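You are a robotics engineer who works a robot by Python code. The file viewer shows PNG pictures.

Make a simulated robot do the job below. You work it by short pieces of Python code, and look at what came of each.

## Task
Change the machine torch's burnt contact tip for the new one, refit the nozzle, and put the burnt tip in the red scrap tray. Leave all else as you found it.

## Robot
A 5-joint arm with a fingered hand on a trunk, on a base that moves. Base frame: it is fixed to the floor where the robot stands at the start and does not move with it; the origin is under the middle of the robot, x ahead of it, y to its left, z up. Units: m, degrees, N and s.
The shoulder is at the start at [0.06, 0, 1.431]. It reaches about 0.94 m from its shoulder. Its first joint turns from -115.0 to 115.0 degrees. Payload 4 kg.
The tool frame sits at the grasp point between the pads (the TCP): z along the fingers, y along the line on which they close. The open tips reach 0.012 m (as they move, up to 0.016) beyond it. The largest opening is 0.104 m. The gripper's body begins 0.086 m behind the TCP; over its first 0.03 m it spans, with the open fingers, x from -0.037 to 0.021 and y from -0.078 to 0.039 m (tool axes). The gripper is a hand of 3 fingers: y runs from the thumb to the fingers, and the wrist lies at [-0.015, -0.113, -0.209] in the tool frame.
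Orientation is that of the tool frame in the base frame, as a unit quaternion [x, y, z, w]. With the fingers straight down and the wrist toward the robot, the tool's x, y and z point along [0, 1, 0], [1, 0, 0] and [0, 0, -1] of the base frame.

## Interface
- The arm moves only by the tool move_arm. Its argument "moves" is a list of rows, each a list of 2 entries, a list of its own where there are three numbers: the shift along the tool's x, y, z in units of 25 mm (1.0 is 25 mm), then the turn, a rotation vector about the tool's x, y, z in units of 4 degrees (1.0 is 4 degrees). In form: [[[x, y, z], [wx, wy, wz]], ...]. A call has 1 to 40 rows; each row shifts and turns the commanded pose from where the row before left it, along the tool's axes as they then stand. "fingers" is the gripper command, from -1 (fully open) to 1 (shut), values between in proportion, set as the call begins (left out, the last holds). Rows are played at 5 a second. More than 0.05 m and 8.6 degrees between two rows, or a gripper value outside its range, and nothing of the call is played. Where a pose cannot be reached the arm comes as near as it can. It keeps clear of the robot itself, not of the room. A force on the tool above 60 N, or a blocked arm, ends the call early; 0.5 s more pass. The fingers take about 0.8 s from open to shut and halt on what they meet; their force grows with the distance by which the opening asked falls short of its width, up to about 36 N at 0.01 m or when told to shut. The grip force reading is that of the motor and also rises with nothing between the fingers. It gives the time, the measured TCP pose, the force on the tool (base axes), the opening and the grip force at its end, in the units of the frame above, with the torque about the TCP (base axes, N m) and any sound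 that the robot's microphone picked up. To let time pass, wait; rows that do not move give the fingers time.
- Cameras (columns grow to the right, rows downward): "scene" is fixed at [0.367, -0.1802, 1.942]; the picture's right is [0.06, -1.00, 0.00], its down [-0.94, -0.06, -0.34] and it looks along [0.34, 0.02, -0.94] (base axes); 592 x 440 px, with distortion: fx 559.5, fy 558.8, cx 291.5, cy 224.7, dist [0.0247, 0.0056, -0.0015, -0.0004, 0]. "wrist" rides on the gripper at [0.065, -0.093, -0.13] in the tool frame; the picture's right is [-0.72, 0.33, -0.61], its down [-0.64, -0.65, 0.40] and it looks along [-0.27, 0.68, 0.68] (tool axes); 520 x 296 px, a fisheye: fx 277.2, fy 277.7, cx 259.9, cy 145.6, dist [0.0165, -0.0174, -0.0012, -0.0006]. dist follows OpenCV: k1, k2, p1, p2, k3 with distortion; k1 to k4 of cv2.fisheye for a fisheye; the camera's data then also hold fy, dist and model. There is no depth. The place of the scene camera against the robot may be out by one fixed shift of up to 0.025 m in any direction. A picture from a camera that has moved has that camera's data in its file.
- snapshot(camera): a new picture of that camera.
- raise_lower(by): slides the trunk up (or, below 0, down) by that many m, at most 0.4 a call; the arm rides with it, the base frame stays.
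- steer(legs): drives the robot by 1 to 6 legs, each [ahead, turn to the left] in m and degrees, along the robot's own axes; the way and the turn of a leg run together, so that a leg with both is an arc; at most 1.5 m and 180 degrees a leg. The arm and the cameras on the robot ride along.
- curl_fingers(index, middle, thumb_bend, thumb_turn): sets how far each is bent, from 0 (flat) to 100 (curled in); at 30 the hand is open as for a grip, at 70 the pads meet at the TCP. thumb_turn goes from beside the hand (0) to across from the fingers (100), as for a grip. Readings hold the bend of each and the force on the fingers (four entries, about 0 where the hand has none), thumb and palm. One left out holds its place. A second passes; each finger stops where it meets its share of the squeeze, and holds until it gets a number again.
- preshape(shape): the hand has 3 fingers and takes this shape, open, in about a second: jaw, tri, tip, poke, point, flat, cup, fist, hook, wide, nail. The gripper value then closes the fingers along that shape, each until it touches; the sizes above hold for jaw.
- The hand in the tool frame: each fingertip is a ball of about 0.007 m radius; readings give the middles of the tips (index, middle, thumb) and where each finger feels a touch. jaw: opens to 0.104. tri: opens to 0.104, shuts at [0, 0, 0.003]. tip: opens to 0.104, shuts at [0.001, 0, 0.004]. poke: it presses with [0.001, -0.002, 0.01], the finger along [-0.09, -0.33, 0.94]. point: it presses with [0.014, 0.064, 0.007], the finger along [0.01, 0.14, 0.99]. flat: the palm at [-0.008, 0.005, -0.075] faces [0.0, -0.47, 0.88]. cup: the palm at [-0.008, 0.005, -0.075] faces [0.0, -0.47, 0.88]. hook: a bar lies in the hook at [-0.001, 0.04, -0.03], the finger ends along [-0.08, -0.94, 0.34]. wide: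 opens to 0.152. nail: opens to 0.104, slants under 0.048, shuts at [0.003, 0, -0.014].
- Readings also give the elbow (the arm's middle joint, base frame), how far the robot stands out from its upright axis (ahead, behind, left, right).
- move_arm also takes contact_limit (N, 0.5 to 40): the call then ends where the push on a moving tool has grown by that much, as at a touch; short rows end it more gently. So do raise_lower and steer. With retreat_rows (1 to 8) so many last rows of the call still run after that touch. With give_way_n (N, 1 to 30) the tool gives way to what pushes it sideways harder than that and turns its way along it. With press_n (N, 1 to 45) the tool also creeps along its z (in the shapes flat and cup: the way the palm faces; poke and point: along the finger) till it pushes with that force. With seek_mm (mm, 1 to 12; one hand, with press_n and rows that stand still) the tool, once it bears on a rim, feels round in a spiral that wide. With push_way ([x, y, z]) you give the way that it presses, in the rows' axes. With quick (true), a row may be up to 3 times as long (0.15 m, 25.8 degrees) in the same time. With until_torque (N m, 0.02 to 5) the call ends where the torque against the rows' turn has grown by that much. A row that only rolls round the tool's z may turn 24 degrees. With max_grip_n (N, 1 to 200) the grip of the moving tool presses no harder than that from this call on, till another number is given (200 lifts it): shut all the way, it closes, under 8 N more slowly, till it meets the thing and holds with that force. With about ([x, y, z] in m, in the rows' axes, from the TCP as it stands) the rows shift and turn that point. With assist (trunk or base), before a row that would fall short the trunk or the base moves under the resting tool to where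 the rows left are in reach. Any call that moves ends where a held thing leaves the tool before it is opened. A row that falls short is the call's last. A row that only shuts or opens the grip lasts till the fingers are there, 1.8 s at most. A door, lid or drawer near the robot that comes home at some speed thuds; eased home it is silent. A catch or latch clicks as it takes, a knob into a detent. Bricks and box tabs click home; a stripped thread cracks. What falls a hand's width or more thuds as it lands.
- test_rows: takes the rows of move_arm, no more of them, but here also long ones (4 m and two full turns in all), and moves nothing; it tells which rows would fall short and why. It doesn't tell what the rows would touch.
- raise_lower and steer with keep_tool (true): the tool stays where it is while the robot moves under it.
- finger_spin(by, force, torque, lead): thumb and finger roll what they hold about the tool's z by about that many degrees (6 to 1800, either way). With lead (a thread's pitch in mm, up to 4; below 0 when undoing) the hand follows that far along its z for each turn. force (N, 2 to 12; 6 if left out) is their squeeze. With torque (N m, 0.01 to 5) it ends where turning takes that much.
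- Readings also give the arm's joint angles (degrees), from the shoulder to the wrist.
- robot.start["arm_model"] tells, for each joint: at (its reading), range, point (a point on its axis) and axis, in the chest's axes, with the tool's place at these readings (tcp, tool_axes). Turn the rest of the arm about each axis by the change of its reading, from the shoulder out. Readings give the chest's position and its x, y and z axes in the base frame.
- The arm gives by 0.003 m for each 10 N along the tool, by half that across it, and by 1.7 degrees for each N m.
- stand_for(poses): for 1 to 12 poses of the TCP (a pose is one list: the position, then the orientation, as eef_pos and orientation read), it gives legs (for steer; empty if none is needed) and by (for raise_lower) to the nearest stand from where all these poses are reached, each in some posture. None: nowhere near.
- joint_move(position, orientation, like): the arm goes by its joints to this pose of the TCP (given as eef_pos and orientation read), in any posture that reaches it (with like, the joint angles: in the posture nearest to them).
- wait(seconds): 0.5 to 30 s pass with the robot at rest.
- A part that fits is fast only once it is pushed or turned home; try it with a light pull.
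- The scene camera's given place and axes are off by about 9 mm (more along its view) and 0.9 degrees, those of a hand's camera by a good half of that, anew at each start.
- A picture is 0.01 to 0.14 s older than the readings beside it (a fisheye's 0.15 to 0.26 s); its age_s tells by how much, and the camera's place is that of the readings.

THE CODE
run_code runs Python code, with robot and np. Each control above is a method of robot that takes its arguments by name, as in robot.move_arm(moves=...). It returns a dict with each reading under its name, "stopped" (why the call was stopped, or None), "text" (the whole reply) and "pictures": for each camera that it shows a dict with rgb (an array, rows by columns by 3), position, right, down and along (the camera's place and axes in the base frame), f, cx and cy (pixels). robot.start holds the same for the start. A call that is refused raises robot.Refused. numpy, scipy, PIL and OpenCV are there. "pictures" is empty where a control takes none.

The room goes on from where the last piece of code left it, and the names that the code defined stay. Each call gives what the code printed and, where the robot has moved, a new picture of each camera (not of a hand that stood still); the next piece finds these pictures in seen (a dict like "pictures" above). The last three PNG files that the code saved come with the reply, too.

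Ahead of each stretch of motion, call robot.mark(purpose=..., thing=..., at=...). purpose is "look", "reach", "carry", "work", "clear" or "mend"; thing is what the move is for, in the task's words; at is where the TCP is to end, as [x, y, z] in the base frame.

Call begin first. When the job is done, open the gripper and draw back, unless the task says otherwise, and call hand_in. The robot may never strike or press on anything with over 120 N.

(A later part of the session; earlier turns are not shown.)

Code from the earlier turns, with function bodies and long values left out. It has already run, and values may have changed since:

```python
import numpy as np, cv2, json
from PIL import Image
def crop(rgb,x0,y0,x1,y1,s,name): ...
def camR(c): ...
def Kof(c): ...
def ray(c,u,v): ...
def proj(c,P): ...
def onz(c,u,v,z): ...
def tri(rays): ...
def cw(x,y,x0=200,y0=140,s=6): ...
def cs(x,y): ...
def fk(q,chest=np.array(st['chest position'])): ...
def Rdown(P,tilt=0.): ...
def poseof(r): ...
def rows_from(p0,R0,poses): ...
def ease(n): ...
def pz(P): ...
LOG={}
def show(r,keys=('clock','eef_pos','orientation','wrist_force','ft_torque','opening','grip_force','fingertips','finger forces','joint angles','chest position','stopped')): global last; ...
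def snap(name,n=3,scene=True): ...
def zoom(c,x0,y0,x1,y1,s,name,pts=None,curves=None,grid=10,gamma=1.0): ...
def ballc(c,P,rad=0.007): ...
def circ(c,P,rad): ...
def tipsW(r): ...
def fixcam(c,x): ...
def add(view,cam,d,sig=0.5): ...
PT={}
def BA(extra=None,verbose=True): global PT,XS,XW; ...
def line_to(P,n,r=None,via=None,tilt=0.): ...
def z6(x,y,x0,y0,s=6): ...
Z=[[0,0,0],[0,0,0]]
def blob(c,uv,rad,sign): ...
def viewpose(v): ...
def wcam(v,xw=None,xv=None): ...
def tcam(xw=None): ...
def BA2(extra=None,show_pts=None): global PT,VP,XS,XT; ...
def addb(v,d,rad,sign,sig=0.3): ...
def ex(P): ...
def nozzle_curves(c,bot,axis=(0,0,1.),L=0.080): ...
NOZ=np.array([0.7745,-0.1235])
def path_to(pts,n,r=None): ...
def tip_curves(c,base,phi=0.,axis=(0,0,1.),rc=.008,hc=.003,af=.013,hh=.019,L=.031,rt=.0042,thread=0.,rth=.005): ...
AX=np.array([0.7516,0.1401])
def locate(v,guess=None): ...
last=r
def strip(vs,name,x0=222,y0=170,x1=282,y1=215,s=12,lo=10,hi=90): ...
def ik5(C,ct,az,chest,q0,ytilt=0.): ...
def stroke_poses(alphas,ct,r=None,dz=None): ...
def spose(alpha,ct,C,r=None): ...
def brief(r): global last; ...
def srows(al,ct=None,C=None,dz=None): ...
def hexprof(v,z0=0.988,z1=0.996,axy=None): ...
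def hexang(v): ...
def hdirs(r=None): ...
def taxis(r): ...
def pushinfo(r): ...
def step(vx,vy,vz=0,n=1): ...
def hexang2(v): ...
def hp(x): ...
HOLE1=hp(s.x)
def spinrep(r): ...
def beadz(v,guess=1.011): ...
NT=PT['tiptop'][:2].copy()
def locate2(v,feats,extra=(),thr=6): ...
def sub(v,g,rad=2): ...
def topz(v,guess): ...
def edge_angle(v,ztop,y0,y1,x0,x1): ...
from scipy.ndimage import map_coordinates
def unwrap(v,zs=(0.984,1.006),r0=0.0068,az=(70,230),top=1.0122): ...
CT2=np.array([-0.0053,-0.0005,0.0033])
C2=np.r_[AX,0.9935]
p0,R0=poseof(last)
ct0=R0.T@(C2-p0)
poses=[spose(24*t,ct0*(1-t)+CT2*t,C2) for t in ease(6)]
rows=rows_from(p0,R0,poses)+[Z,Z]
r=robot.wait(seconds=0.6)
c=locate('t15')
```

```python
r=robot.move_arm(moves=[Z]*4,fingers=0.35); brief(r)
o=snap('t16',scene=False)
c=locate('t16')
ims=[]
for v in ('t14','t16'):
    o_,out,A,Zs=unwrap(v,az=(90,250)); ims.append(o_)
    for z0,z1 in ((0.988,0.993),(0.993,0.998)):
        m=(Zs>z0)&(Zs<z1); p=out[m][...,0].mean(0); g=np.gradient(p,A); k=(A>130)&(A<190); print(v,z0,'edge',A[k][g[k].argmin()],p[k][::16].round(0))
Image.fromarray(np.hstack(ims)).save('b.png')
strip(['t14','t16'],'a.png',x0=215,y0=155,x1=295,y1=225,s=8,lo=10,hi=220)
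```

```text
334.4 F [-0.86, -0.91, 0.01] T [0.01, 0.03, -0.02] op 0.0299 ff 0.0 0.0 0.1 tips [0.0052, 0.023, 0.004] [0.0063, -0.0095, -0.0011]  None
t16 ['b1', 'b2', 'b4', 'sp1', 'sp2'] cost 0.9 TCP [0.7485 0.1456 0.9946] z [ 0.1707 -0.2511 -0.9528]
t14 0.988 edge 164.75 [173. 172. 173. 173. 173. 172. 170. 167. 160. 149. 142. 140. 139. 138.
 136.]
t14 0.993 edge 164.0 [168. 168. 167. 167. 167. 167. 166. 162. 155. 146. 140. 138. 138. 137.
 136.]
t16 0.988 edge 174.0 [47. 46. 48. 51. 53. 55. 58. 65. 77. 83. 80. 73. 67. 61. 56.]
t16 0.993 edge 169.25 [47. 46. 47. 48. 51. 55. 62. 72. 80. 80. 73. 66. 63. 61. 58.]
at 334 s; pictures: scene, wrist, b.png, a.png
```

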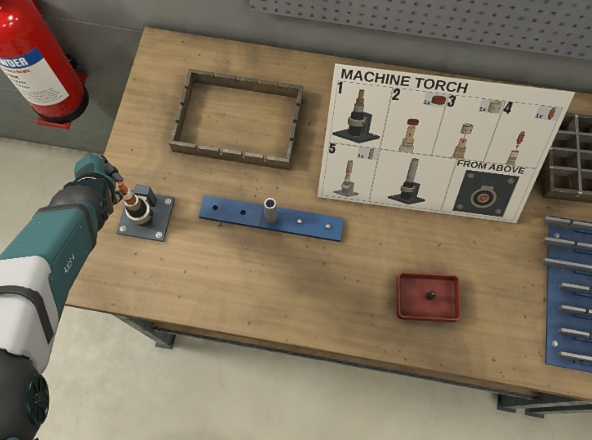

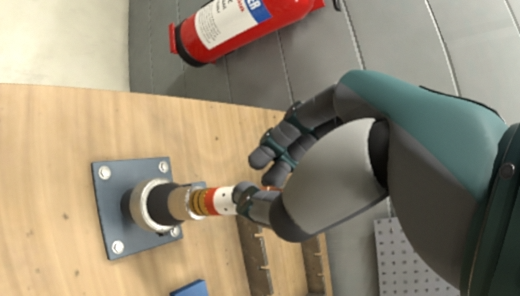

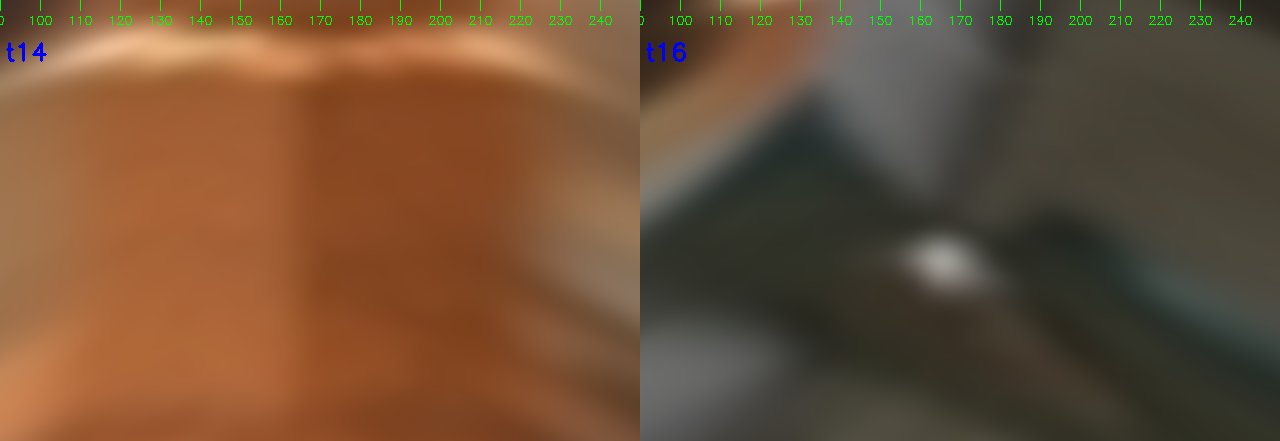

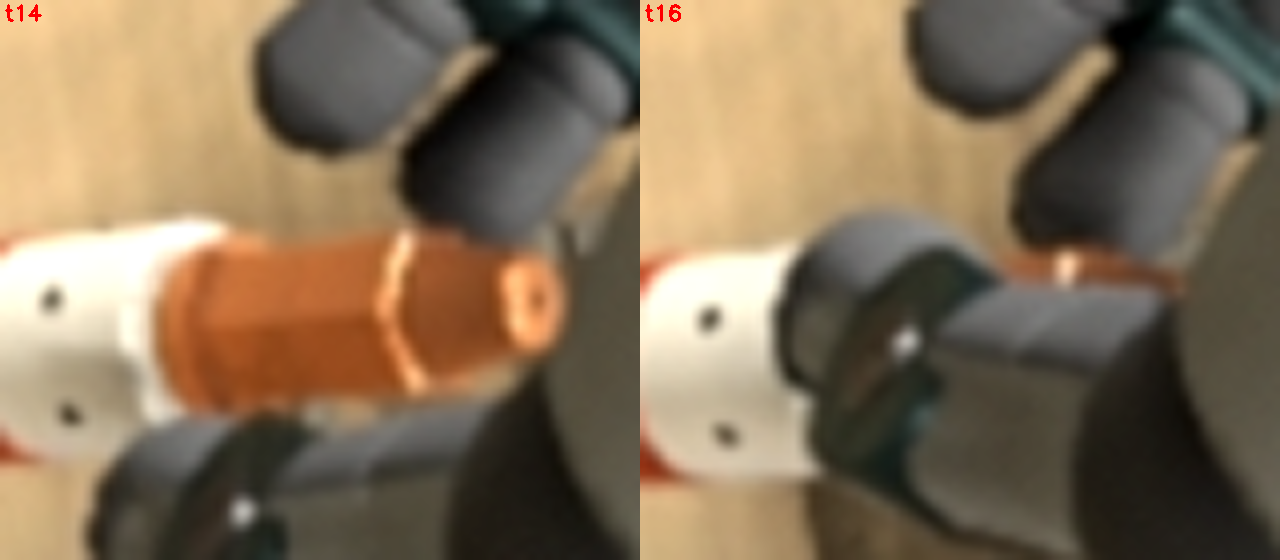

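```python
r=robot.move_arm(moves=[Z]*4,fingers=-0.1); brief(r)
o=snap('t17',scene=False)
c=locate('t17')
ims=[]
for v in ('t14','t17'):
    o_,out,A,Zs=unwrap(v,az=(90,250)); ims.append(o_)
    for z0,z1 in ((0.988,0.993),(0.993,0.998)):
        m=(Zs>z0)&(Zs<z1); p=out[m][...,0].mean(0); g=np.gradient(p,A); k=(A>130)&(A<190); print(v,z0,'edge',A[k][g[k].argmin()],p[k][::16].round(0))
Image.fromarray(np.hstack(ims)).save('b.png')
strip(['t14','t17'],'a.png',x0=215,y0=155,x1=295,y1=225,s=8,lo=10,hi=220)
```

```text
336.0 F [0.23, 0.15, 0.18] T [-0.01, 0.02, 0.0] op 0.0554 ff 0.1 0.0 0.0 tips [0.0062, 0.0348, 0.004] [0.0015, -0.0354, 0.0028]  None
t17 ['b1', 'b2', 'b4', 'sp1', 'sp2'] cost 0.8 TCP [0.7485 0.1454 0.9945] z [ 0.1706 -0.2515 -0.9527]
t14 0.988 edge 164.75 [173. 172. 173. 173. 173. 172. 170. 167. 160. 149. 142. 140. 139. 138.
 136.]
t14 0.993 edge 164.0 [168. 168. 167. 167. 167. 167. 166. 162. 155. 146. 140. 138. 138. 137.
 136.]
t17 0.988 edge 159.25 [170. 170. 169. 169. 169. 170. 170. 166. 161. 158. 157. 156. 156. 156.
 156.]
t17 0.993 edge 158.0 [172. 172. 173. 173. 174. 173. 170. 166. 161. 159. 159. 159. 157. 155.
 153.]
at 336 s; pictures: scene, wrist, b.png, a.png
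```

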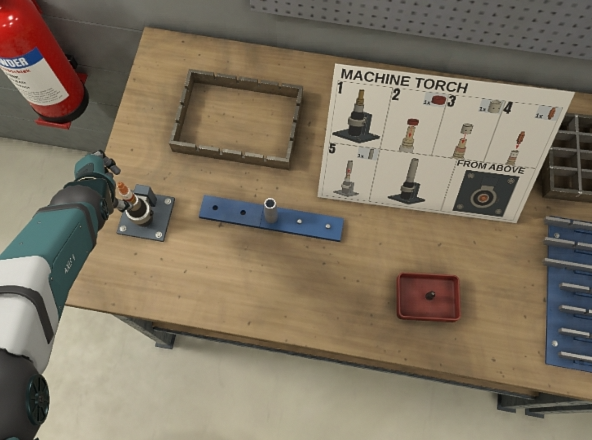

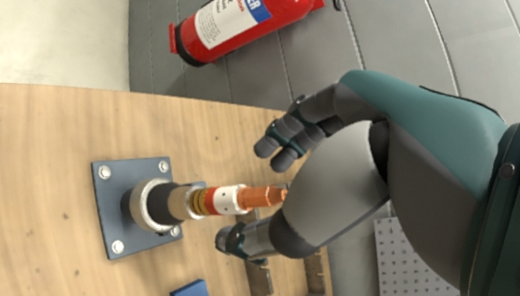

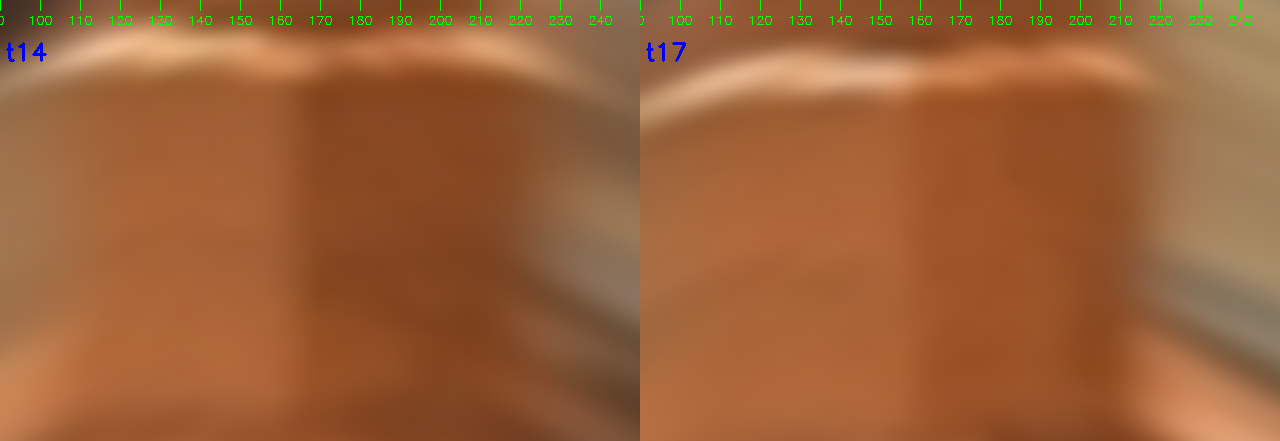

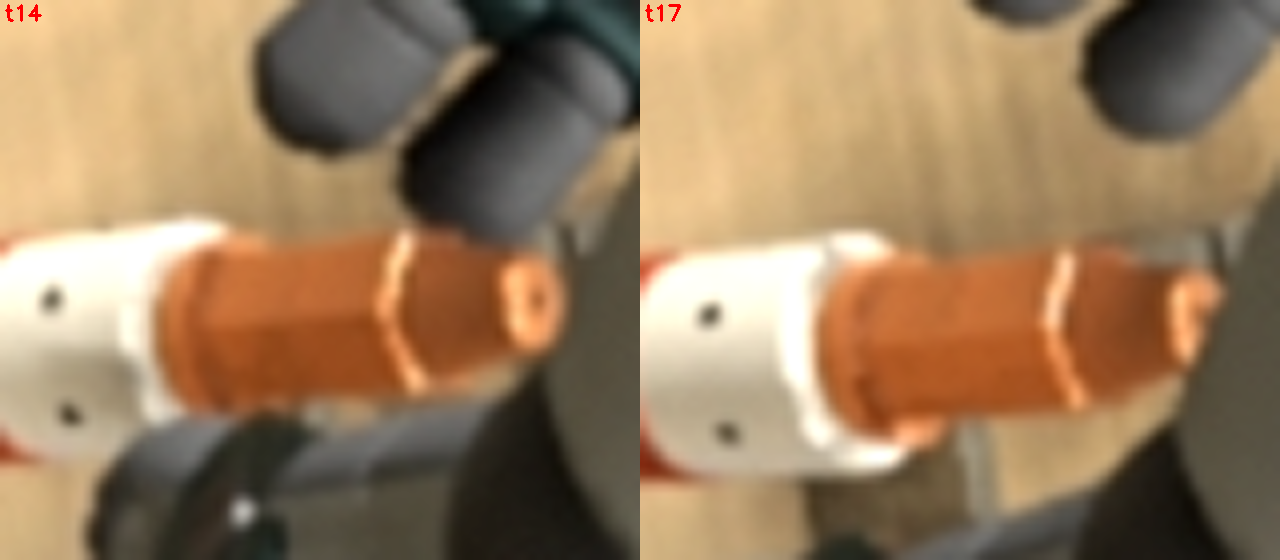

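```python
def unwrap2(v,zs=(0.984,1.006),r0=0.0068,az=(90,250)):
    c=wcam(v); b=sub(v,proj(c,HOLE1),3); off=b-proj(c,HOLE1); print('  off',off.round(2))
    A=np.radians(np.arange(az[0],az[1],0.25)); Zs=np.arange(zs[1],zs[0],-0.00005)
    AA,ZZ=np.meshgrid(A,Zs); P=np.stack([AX[0]+r0*np.cos(AA),AX[1]+r0*np.sin(AA),ZZ],-1).reshape(-1,3)
    uv=proj(c,P)+off; im=np.asarray(c['rgb'],float)
    out=np.stack([map_coordinates(im[...,k],[uv[:,1],uv[:,0]],order=3) for k in range(3)],-1).reshape(*AA.shape,3)
    return out,np.degrees(A),Zs
for v in ('t14','t17'):
    out,A,Zs=unwrap2(v)
    for z0,z1 in ((0.987,0.993),(0.993,0.999)):
        m=(Zs>z0)&(Zs<z1); p=out[m][...,0].mean(0); g=np.gradient(p,A); k=(A>145)&(A<185); w=np.clip(-g[k]-0.3*np.abs(g[k]).max(),0,None); print(v,z0,'edge',round((w*A[k]).sum()/w.sum(),1))
```

```text
off [-0.08  0.16]
t14 0.987 edge 164.6
t14 0.993 edge 164.1
  off [ 0.17 -0.36]
t17 0.987 edge 165.9
t17 0.993 edge 165.0
at 336 s; pictures: none, as the robot has not moved
```

```python
Rz=Rdown([*NOZ,0.872]); Pz=np.r_[NOZ,0.925]
robot.mark(purpose='reach',thing='nozzle',at=[float(NOZ[0]),float(NOZ[1]),0.872])
p0,R0=poseof(last)
rows=path_to([[p0[0]-0.005,p0[1]+0.01,1.09],[0.762,0.03,1.08],[NOZ[0],NOZ[1],1.03],Pz],18)
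for p,R in path_to.poses: print(p.round(3), round(np.hypot(*(p[:2]-AX)),3), round(np.hypot(*(p[:2]-NOZ)),3))
print(robot.test_rows(moves=rows)['text'])
for k in ('s11','s12','s13'):
    r_=LOG[k]['r']; print(k,r_['eef_pos'],r_['fingertips'],r_.get('touch'),r_['finger forces'])
```

```text
[0.749 0.146 1.006] 0.007 0.271
[0.748 0.144 1.021] 0.005 0.269
[0.749 0.137 1.036] 0.004 0.261
[0.75  0.122 1.049] 0.018 0.247
[0.752 0.101 1.057] 0.039 0.226
[0.755 0.078 1.061] 0.062 0.202
[0.757 0.053 1.06 ] 0.088 0.177
[0.76  0.027 1.056] 0.114 0.151
[7.63e-01 1.00e-03 1.05e+00] 0.14 0.125
[ 0.765 -0.024  1.04 ] 0.165 0.1
[ 0.768 -0.048  1.029] 0.189 0.076
[ 0.77  -0.069  1.016] 0.21 0.054
[ 0.771 -0.088  1.001] 0.229 0.036
[ 0.773 -0.103  0.984] 0.244 0.021
[ 0.774 -0.113  0.967] 0.254 0.01
[ 0.774 -0.12   0.951] 0.261 0.004
[ 0.774 -0.123  0.937] 0.264 0.001
[ 0.774 -0.124  0.925] 0.265 0.0
every row is in reach
fingertips at the last pose, as now bent (base frame): [[0.81, -0.125, 0.921], [0.807, -0.141, 0.922], [0.739, -0.116, 0.922]]
s11 [0.7742, -0.126, 0.9642] [[0.0063, 0.0163, 0.0035], [-0.0103, 0.013, 0.0034], [0.0006, -0.0193, 0.0028]] [[0.0026, 0.0113, 0.0045], [-0.0079, 0.0095, 0.0041], [0.0002, -0.015, 0.0025]] [5.5, 4.1, 0.0, 0.1, 8.4, 0.1]
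s12 [0.7733, -0.1248, 0.8952] [[0.0063, 0.0163, 0.0035], [-0.0119, 0.0139, 0.0042], [0.0006, -0.0193, 0.0028]] [[0.0049, 0.0111, 0.0034], [-0.0077, 0.008, 0.0037], [0.0004, -0.0137, 0.0027]] [4.8, 4.5, 0.0, 0.0, 8.6, 0.1]
s13 [0.7754, -0.1222, 0.872] [[0.0063, 0.0163, 0.0035], [-0.0119, 0.0139, 0.0042], [0.0005, -0.0191, 0.0039]] [[0.0036, 0.0104, 0.0039], [-0.0091, 0.0087, 0.0035], [0.0003, -0.0137, 0.0031]] [4.9, 4.6, 0.1, 0.0, 8.5, 0.0]
at 336 s; pictures: scene, wrist
```

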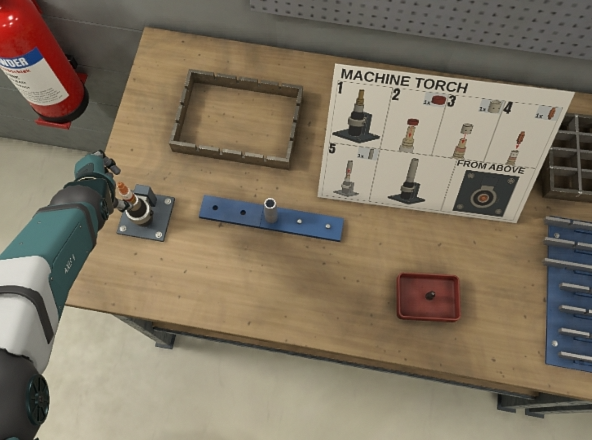

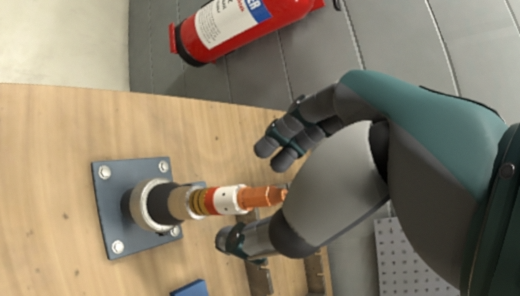

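```python
r=robot.move_arm(moves=rows+[Z],fingers=-0.1,max_grip_n=10); brief(r); print(r['eef_pos'])
o=snap('t18')
PT['hole2']=np.r_[NT,0.8302]
c=locate2('t18',(('hole',5,-1),('hole2',5,-1),('peg2',5,1),('peg3',4,1),('k5',3,-1)))
print('nozzle axis in tool',c['R'].T@(np.r_[NOZ,0.8685]-c['p']))
zoom(c,160,130,320,270,7,'a.png',curves=nozzle_curves(c,np.r_[NOZ,0.830]))
```

```text
340.0 F [0.3, 0.0, -0.2] T [0.0, 0.01, -0.01] op 0.0554 ff 0.0 0.0 0.0 tips [0.0062, 0.0348, 0.004] [0.0015, -0.0354, 0.0028]  None
[0.7733, -0.1248, 0.9237]
   hole [ 77.3 136.3] [ 77.5 137. ]
   hole2 [133.9 178.3] [133.4 178.5]
   peg2 [246.  246.4] [248.  241.5]
   peg3 [289.7 269.7] [289.  270.4]
   k5 [109.9 270. ] [109.8 270.4]
t18 cost 21.6 TCP [ 0.773  -0.1248  0.9245] z [-3.3e-03 -8.0e-04 -1.0e+00] res px [-0.2 -0.2  0.3  0.2 -2.2  5.2  0.5 -0.5  0.  -0.1]
nozzle axis in tool [0.00167008 0.00140716 0.05597957]
at 340 s; pictures: scene, wrist, a.png
```

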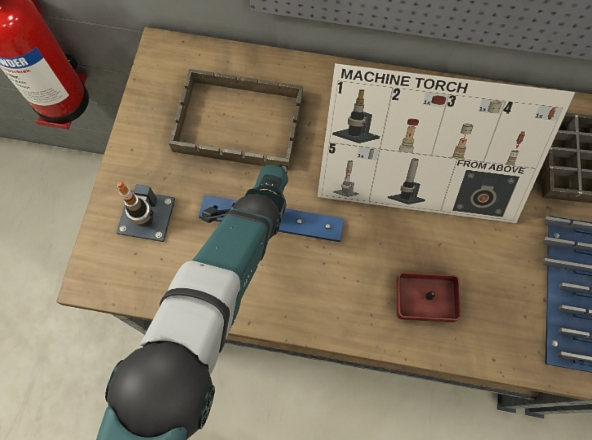

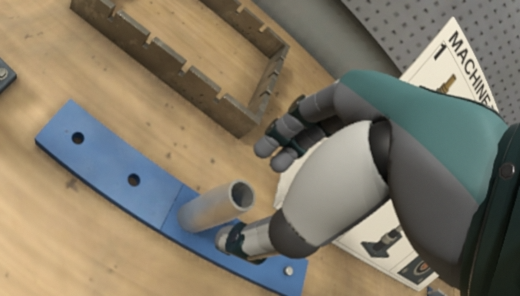

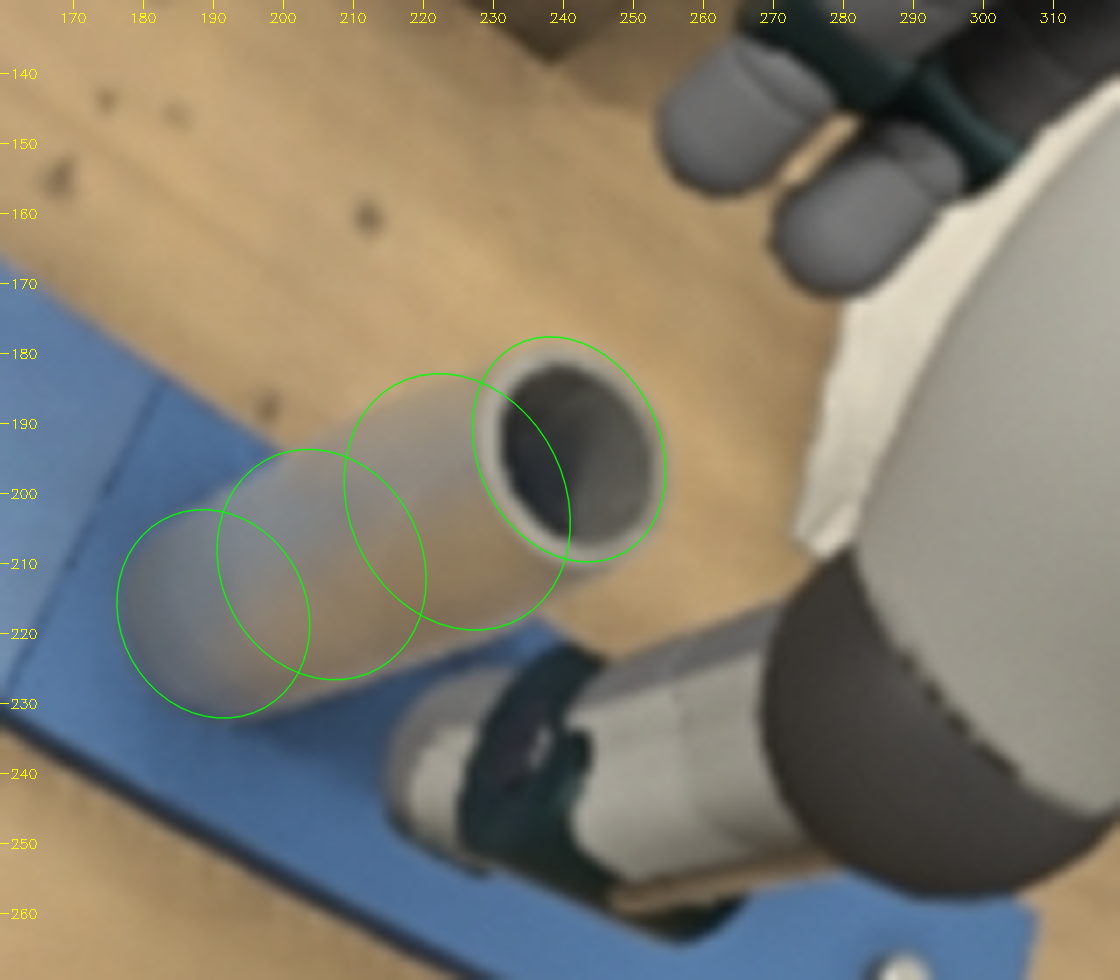

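```python
tt=np.array([0.0013,0.0005,0.052])
e=np.diff(np.r_[0,ease(6)])
rows=[[(tt*k/0.025).tolist(),[0,0,0]] for k in e]+[Z,Z]
r=robot.move_arm(moves=rows,fingers=0.1); brief(r); print(r['eef_pos'])
o=snap('t19',scene=False)
c=locate2('t19',(('hole',6,-1),('hole2',7,-1),('k5',3,-1)))
print('nozzle axis in tool',c['R'].T@(np.r_[NOZ,0.8685]-c['p']))
zoom(c,180,120,340,260,7,'a.png',curves=nozzle_curves(c,np.r_[NOZ,0.830]))
```

```text
341.7 F [-0.33, 0.29, 0.39] T [-0.01, 0.03, 0.01] op 0.0467 ff 0.1 0.0 0.1 tips [0.0061, 0.0298, 0.0032] [-0.0006, -0.0311, 0.0033]  None
[0.7744, -0.1246, 0.8723]
   hole [ 83.  104.8] [ 83.4 104.5]
   hole2 [151.6 156.9] [152.5 156.9]
   k5 [121.1 271.2] [122.8 271.7]
t19 cost 1.5 TCP [ 0.7736 -0.1243  0.8718] z [-0.0034 -0.0022 -1.    ] res px [ 0.1  0.2  0.1 -0.1 -0.3  0. ]
nozzle axis in tool [0.00098531 0.00073866 0.00327926]
at 342 s; pictures: scene, wrist, a.png
```

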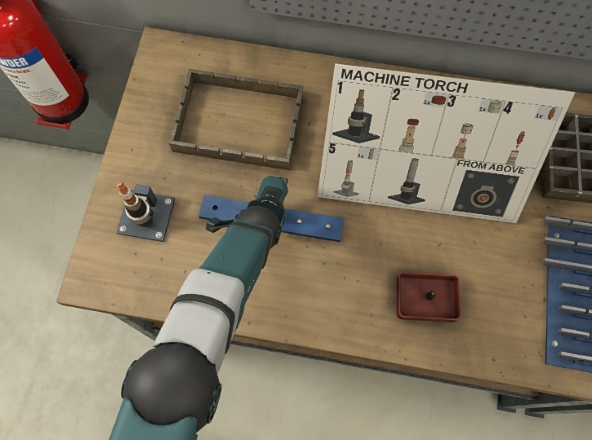

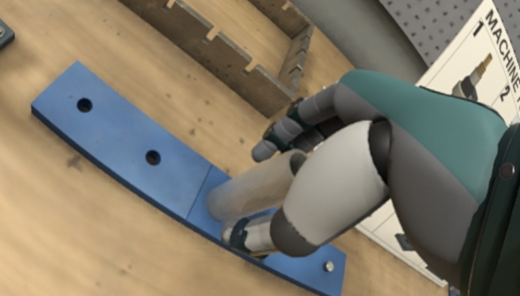

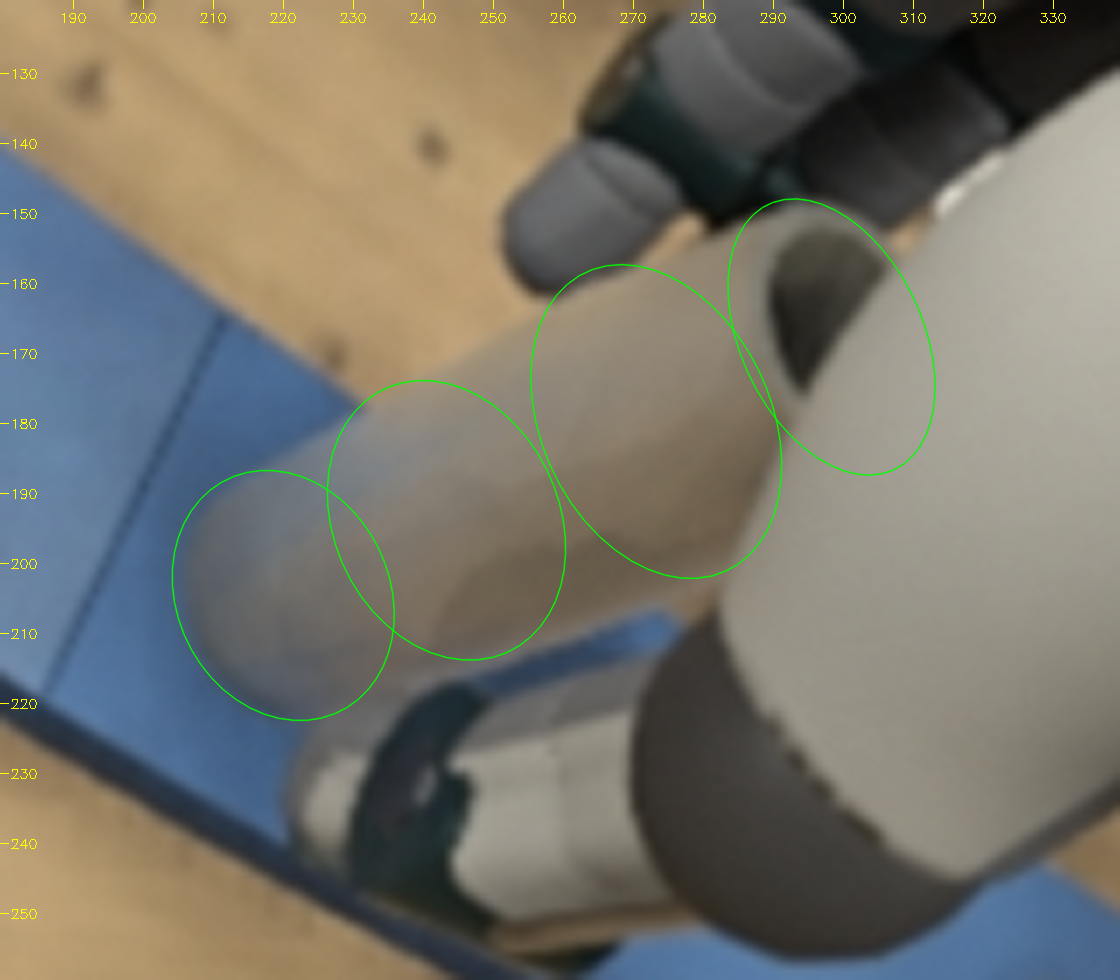

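```python
r=robot.move_arm(moves=[[[0.5/25,0.8/25,0],[0,0,0]]]+[Z]*5,fingers=1,max_grip_n=10); show(r)
o=snap('t20',scene=False)
c=locate2('t20',(('hole',6,-1),('hole2',7,-1),('k5',3,-1)))
print('nozzle axis in tool',c['R'].T@(np.r_[NOZ,0.8685]-c['p']))
zoom(c,180,120,340,260,7,'a.png',curves=nozzle_curves(c,np.r_[NOZ,0.830]))
```

```text
clock: 344.5
eef_pos: [0.7762, -0.1246, 0.8718]
orientation: [0.771, 0.637, -0.002, -0.001]
wrist_force: [0.2, -0.3, -0.4]
mean force: [0.23, -0.18, 0.24]
ft_torque: [-0.03, -0.01, 0.01]
opening: 0.0188
grip_force: 8.6
shape: jaw
bend: [63.0, 65.0, 61.0, 100.0]
finger forces: [4.0, 2.6, 0.0, 0.0, 7.1, 0.0]
fingertips: [[0.0061, 0.0163, 0.0051], [-0.0113, 0.014, 0.0045], [0.0006, -0.0186, 0.0031]]
touch: [[0.004, 0.0121, 0.0037], [-0.0084, 0.0092, 0.0046], [0.0004, -0.0138, 0.0024]]
joint angles: [11.0, 81.3, 0.0, 55.2, 0.0, 6.6, -0.2]
elbow: [0.3946, -0.0639, 1.3145]
joints allow a turn about the tool's z of: [0.0, 0.0]
trunk travel left (down, up): [-0.811, 0.179]
robot x, y, heading: [-0.0035, 0.0027, -0.0]
stands out: [0.827, 0.286, 0.326, 0.326]
chest position: [0.0012, 0.0004, 1.2983]
chest axes: [[1.0, 0.0, -0.0002], [0.0, 1.0, 0.0], [0.0002, 0.0, 1.0]]
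  z axis [-0.0044 -0.001  -1.    ] stopped None
   hole [ 82.4 106.6] [ 82.7 105.5]
   hole2 [151.4 158.8] [151.8 158.4]
   k5 [121.3 273.7] [122.3 273.3]
t20 cost 1.8 TCP [ 0.7748 -0.1243  0.8717] z [-0.0026 -0.0023 -1.    ] res px [ 0.1  0.4  0.2 -0.3 -0.4  0.1]
nozzle axis in tool [ 0.00073027 -0.000392    0.00323981]
at 345 s; pictures: scene, wrist, a.png
```

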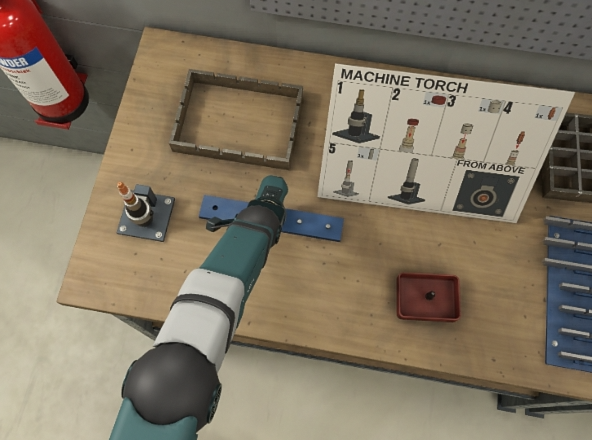

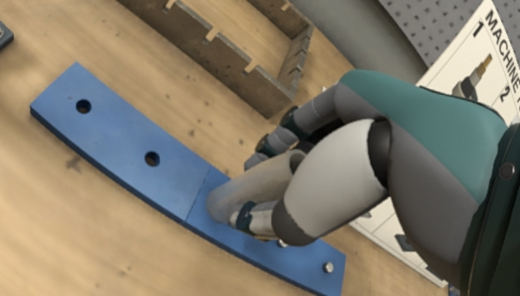

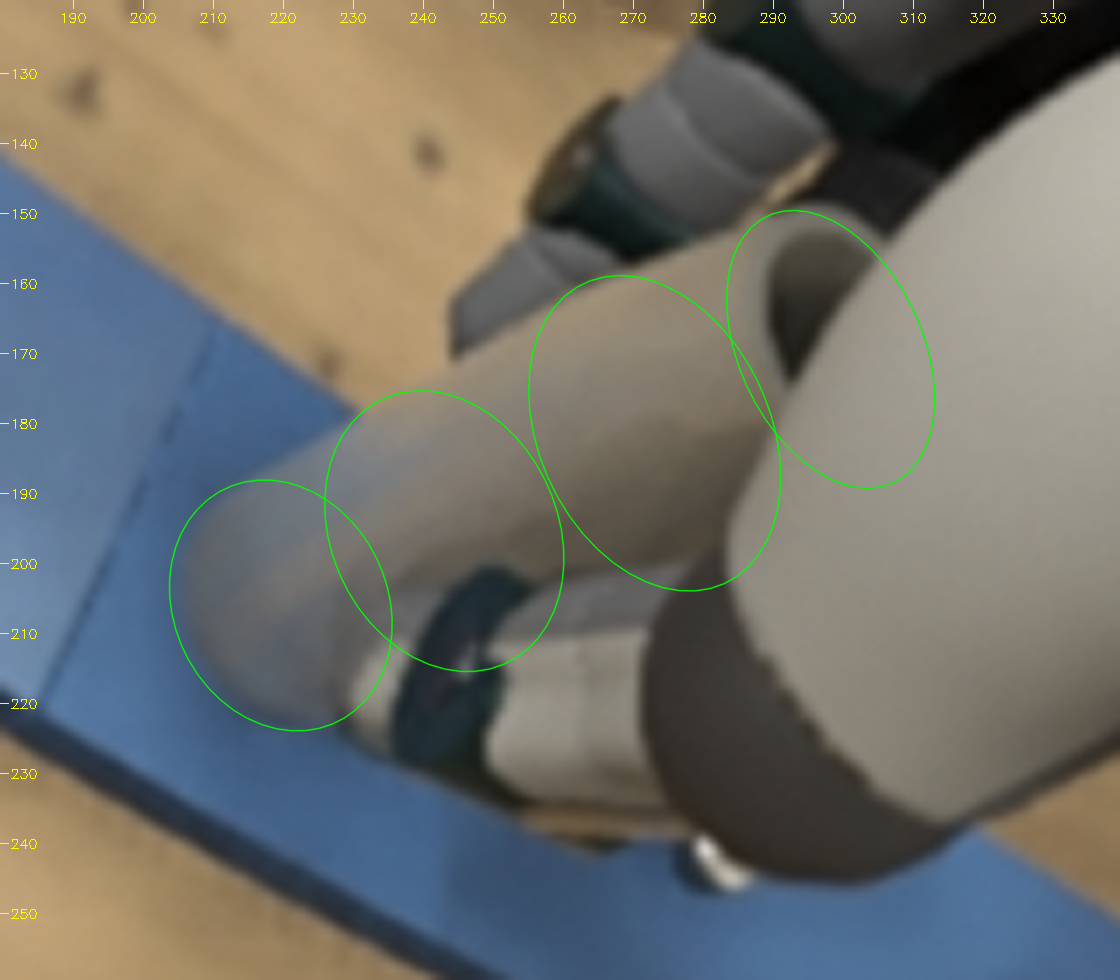

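```python
robot.mark(purpose='carry',thing='nozzle',at=[float(AX[0]),float(AX[1]),0.978])
p0,R0=poseof(last)
Pt=np.r_[AX,1.064]-Rdown([*AX,1.0])@np.array([0.0,-0.0005,0])
rows=path_to([[p0[0],p0[1],0.95],[p0[0],p0[1],1.04],[0.764,0.01,1.13],[Pt[0],Pt[1]-0.005,1.125],Pt],24)+[Z,Z]
for p,R in path_to.poses: print(p.round(3), round(np.hypot(*(p[:2]-AX)),3), round(np.hypot(*(p[:2]-NOZ)),3))
print(robot.test_rows(moves=rows)['text'])
```

```text
[ 0.776 -0.125  0.882] 0.266 0.002
[ 0.776 -0.124  0.893] 0.266 0.002
[ 0.776 -0.124  0.906] 0.265 0.002
[ 0.776 -0.122  0.921] 0.264 0.002
[ 0.776 -0.12   0.937] 0.261 0.004
[ 0.775 -0.115  0.955] 0.257 0.008
[ 0.775 -0.109  0.973] 0.25 0.014
[ 0.774 -0.1    0.991] 0.241 0.023
[ 0.773 -0.089  1.009] 0.23 0.035
[ 0.772 -0.075  1.026] 0.216 0.048
[ 0.77  -0.06   1.042] 0.201 0.064
[ 0.769 -0.042  1.057] 0.183 0.081
[ 0.767 -0.024  1.069] 0.165 0.1
[ 0.765 -0.004  1.08 ] 0.145 0.12
[0.763 0.016 1.089] 0.125 0.14
[0.761 0.036 1.095] 0.105 0.16
[0.76  0.056 1.1  ] 0.085 0.18
[0.758 0.075 1.102] 0.066 0.199
[0.756 0.092 1.101] 0.048 0.217
[0.755 0.109 1.098] 0.032 0.233
[0.754 0.122 1.092] 0.018 0.247
[0.753 0.132 1.083] 0.008 0.257
[0.752 0.138 1.073] 0.002 0.263
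[0.752 0.14  1.064] 0.001 0.265
every row is in reach
fingertips at the last pose, as now bent (base frame): [[0.766, 0.152, 1.061], [0.767, 0.134, 1.061], [0.733, 0.139, 1.061]]
at 345 s; pictures: scene, wrist
```

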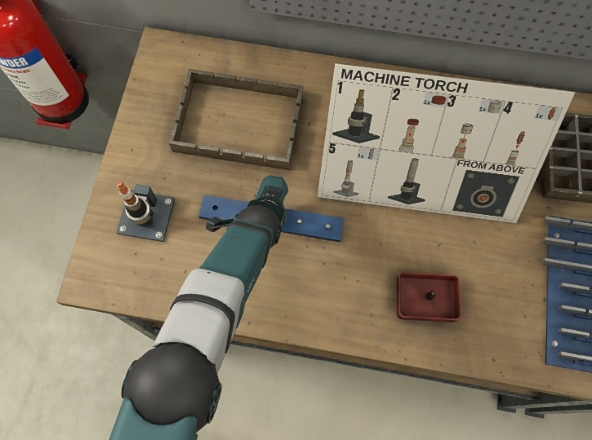

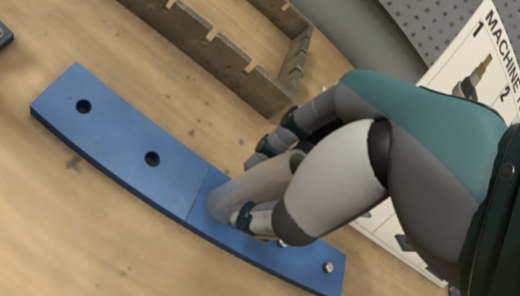

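```python
r=robot.move_arm(moves=rows); show(r)
o=snap('t21')
c=locate('t21')
print('axis in tool at nozzle bottom level',c['R'].T@(np.r_[AX,c['p'][2]-0.042]-c['p']))
nb=c['p']+c['R']@np.array([0.0003,-0.0004,0.042])
zoom(c,150,130,320,270,7,'a.png',curves=nozzle_curves(c,nb,axis=-c['R'][:,2])+[circ(c,np.r_[AX,0.981],0.0105),circ(c,np.r_[AX,0.9357],0.0135)])
zoom(c,150,130,320,270,7,'b.png')
```

```text
clock: 349.8
eef_pos: [0.7509, 0.1433, 1.0644]
orientation: [0.642, 0.767, 0.001, 0.0]
wrist_force: [0.0, 0.4, -1.6]
mean force: [0.31, 0.21, -1.56]
ft_torque: [0.02, 0.0, 0.0]
opening: 0.0196
grip_force: 9.8
shape: jaw
bend: [63.0, 65.0, 60.0, 100.0]
finger forces: [5.6, 4.1, 0.1, 0.0, 8.7, 0.0]
fingertips: [[0.0063, 0.0151, 0.0036], [-0.0113, 0.014, 0.0045], [-0.0002, -0.0182, 0.002]]
touch: [[0.0034, 0.0118, 0.0038], [-0.0083, 0.009, 0.0037], [-0.0002, -0.014, 0.0029]]
joint angles: [-10.3, 53.3, 0.0, 76.3, 0.0, 13.3, 0.2]
elbow: [0.3523, 0.0529, 1.4694]
joints allow a turn about the tool's z of: [0.0, 0.0]
trunk travel left (down, up): [-0.811, 0.179]
robot x, y, heading: [-0.0035, 0.0027, -0.0]
stands out: [0.807, 0.286, 0.326, 0.326]
chest position: [0.0012, 0.0006, 1.2984]
chest axes: [[1.0, 0.0, -0.0002], [0.0, 1.0, -0.0001], [0.0002, 0.0001, 1.0]]
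  z axis [ 0.0013  0.0015 -1.    ] stopped None
t21 ['b1', 'b2', 'b4', 'sp1', 'sp2', 'hole'] cost 1.3 TCP [0.751  0.1415 1.0646] z [ 2.2e-03  4.0e-04 -1.0e+00]
axis in tool at nozzle bottom level [-0.00145779  0.00026714  0.04200068]
at 350 s; pictures: scene, wrist, a.png, b.png
```

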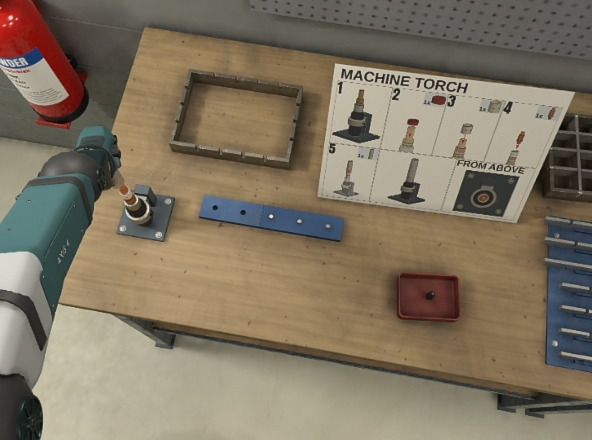

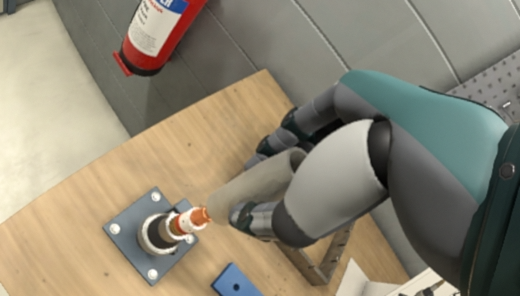

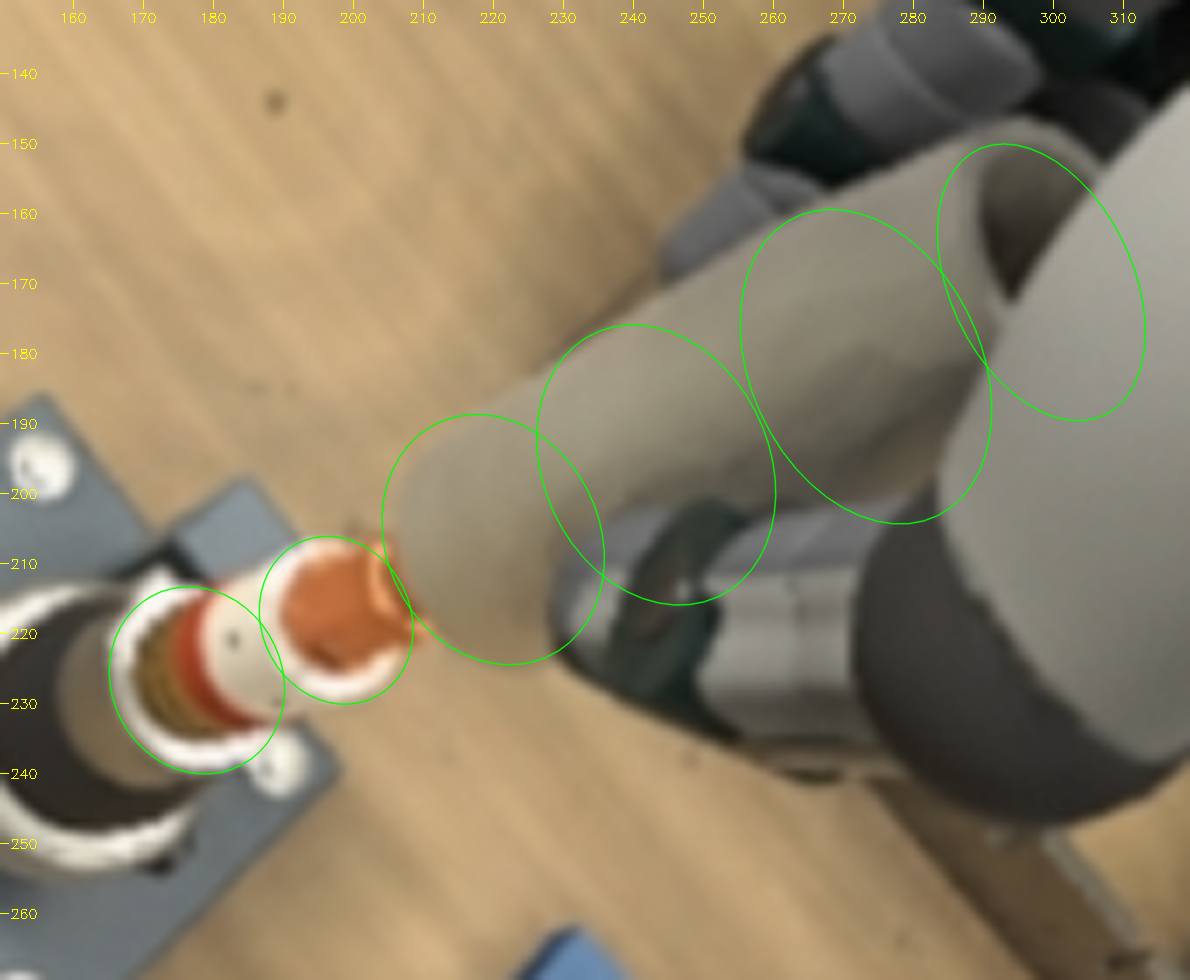

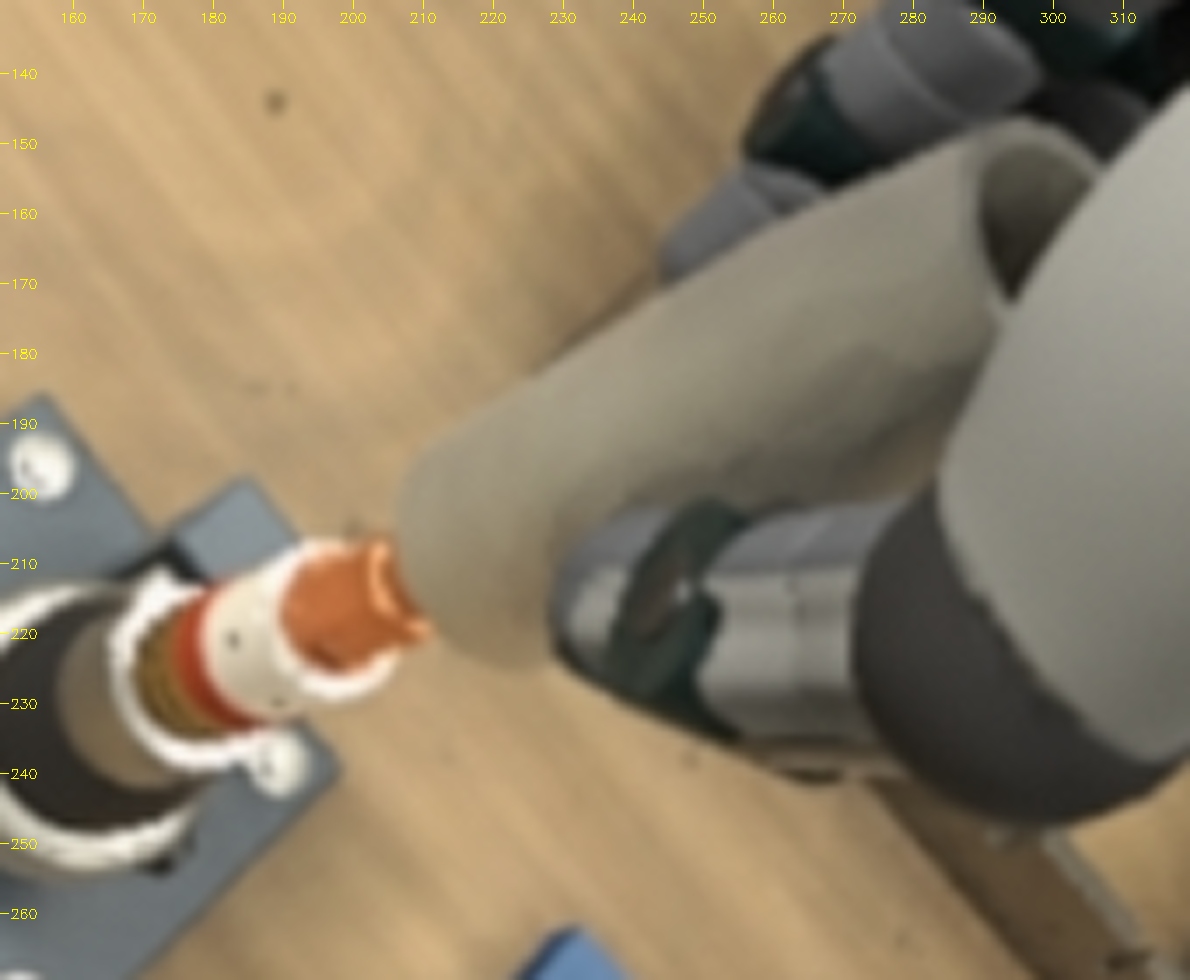

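```python
dx,dy,up=hdirs()
r=robot.move_arm(moves=step(-0.8,0.0,-35,7)+step(-0.6,-0.5,-52,13),contact_limit=3.5); show(r)
r=robot.wait(seconds=0.5); brief(r); print(r['eef_pos'])
o=snap('t22',scene=False)
c=locate('t22')
print('axis in tool',c['R'].T@(np.r_[AX,c['p'][2]]-c['p']))
zoom(c,150,130,320,270,7,'b.png')
```

```text
clock: 354.3
eef_pos: [0.7515, 0.1397, 0.9843]
orientation: [0.642, 0.767, 0.003, 0.002]
wrist_force: [0.6, 0.7, -4.4]
ft_torque: [0.02, -0.02, 0.03]
opening: 0.0186
grip_force: 10.7
shape: jaw
bend: [64.0, 65.0, 61.0, 100.0]
finger forces: [6.4, 3.6, 0.0, 0.0, 8.7, 0.0]
fingertips: [[0.006, 0.0151, 0.0042], [-0.0115, 0.0128, 0.0041], [0.0001, -0.0194, 0.003]]
touch: [[0.0046, 0.0112, 0.0036], [-0.0077, 0.0093, 0.004], [0.0004, -0.0143, 0.0022]]
joint angles: [-10.2, 62.3, 0.0, 73.6, 0.0, 6.7, 0.1]
elbow: [0.3712, 0.0568, 1.4225]
joints allow a turn about the tool's z of: [0.0, 0.0]
trunk travel left (down, up): [-0.811, 0.179]
robot x, y, heading: [-0.0035, 0.0027, -0.0]
stands out: [0.807, 0.286, 0.326, 0.326]
chest position: [0.0015, 0.0006, 1.2982]
chest axes: [[1.0, 0.0, -0.0004], [0.0, 1.0, -0.0002], [0.0004, 0.0002, 1.0]]
stopped in row 20: the force on the tool changed by as much as was asked; the commanded pose now lies on the row's line, as far along as the tool got
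  z axis [ 0.0069  0.002  -1.    ] stopped stopped in row 20: the force on the tool changed by as much as was asked; the commanded pose now lies on the row's line, as far along as the tool got
354.9 F [0.12, 0.1, -4.48] T [0.02, -0.03, -0.02] op 0.0186 ff 6.2 3.6 8.8 tips [0.006, 0.0151, 0.0042] [0.0001, -0.0194, 0.003]  None
[0.7517, 0.1397, 0.9845]
t22 ['b1', 'b2', 'b4', 'sp1', 'sp2', 'hole'] cost 1.5 TCP [0.7522 0.1397 0.9845] z [ 0.0066  0.0038 -1.    ]
axis in tool [ 4.67748881e-04 -5.14664392e-04 -2.50817586e-06]
at 355 s; pictures: scene, wrist, b.png
```

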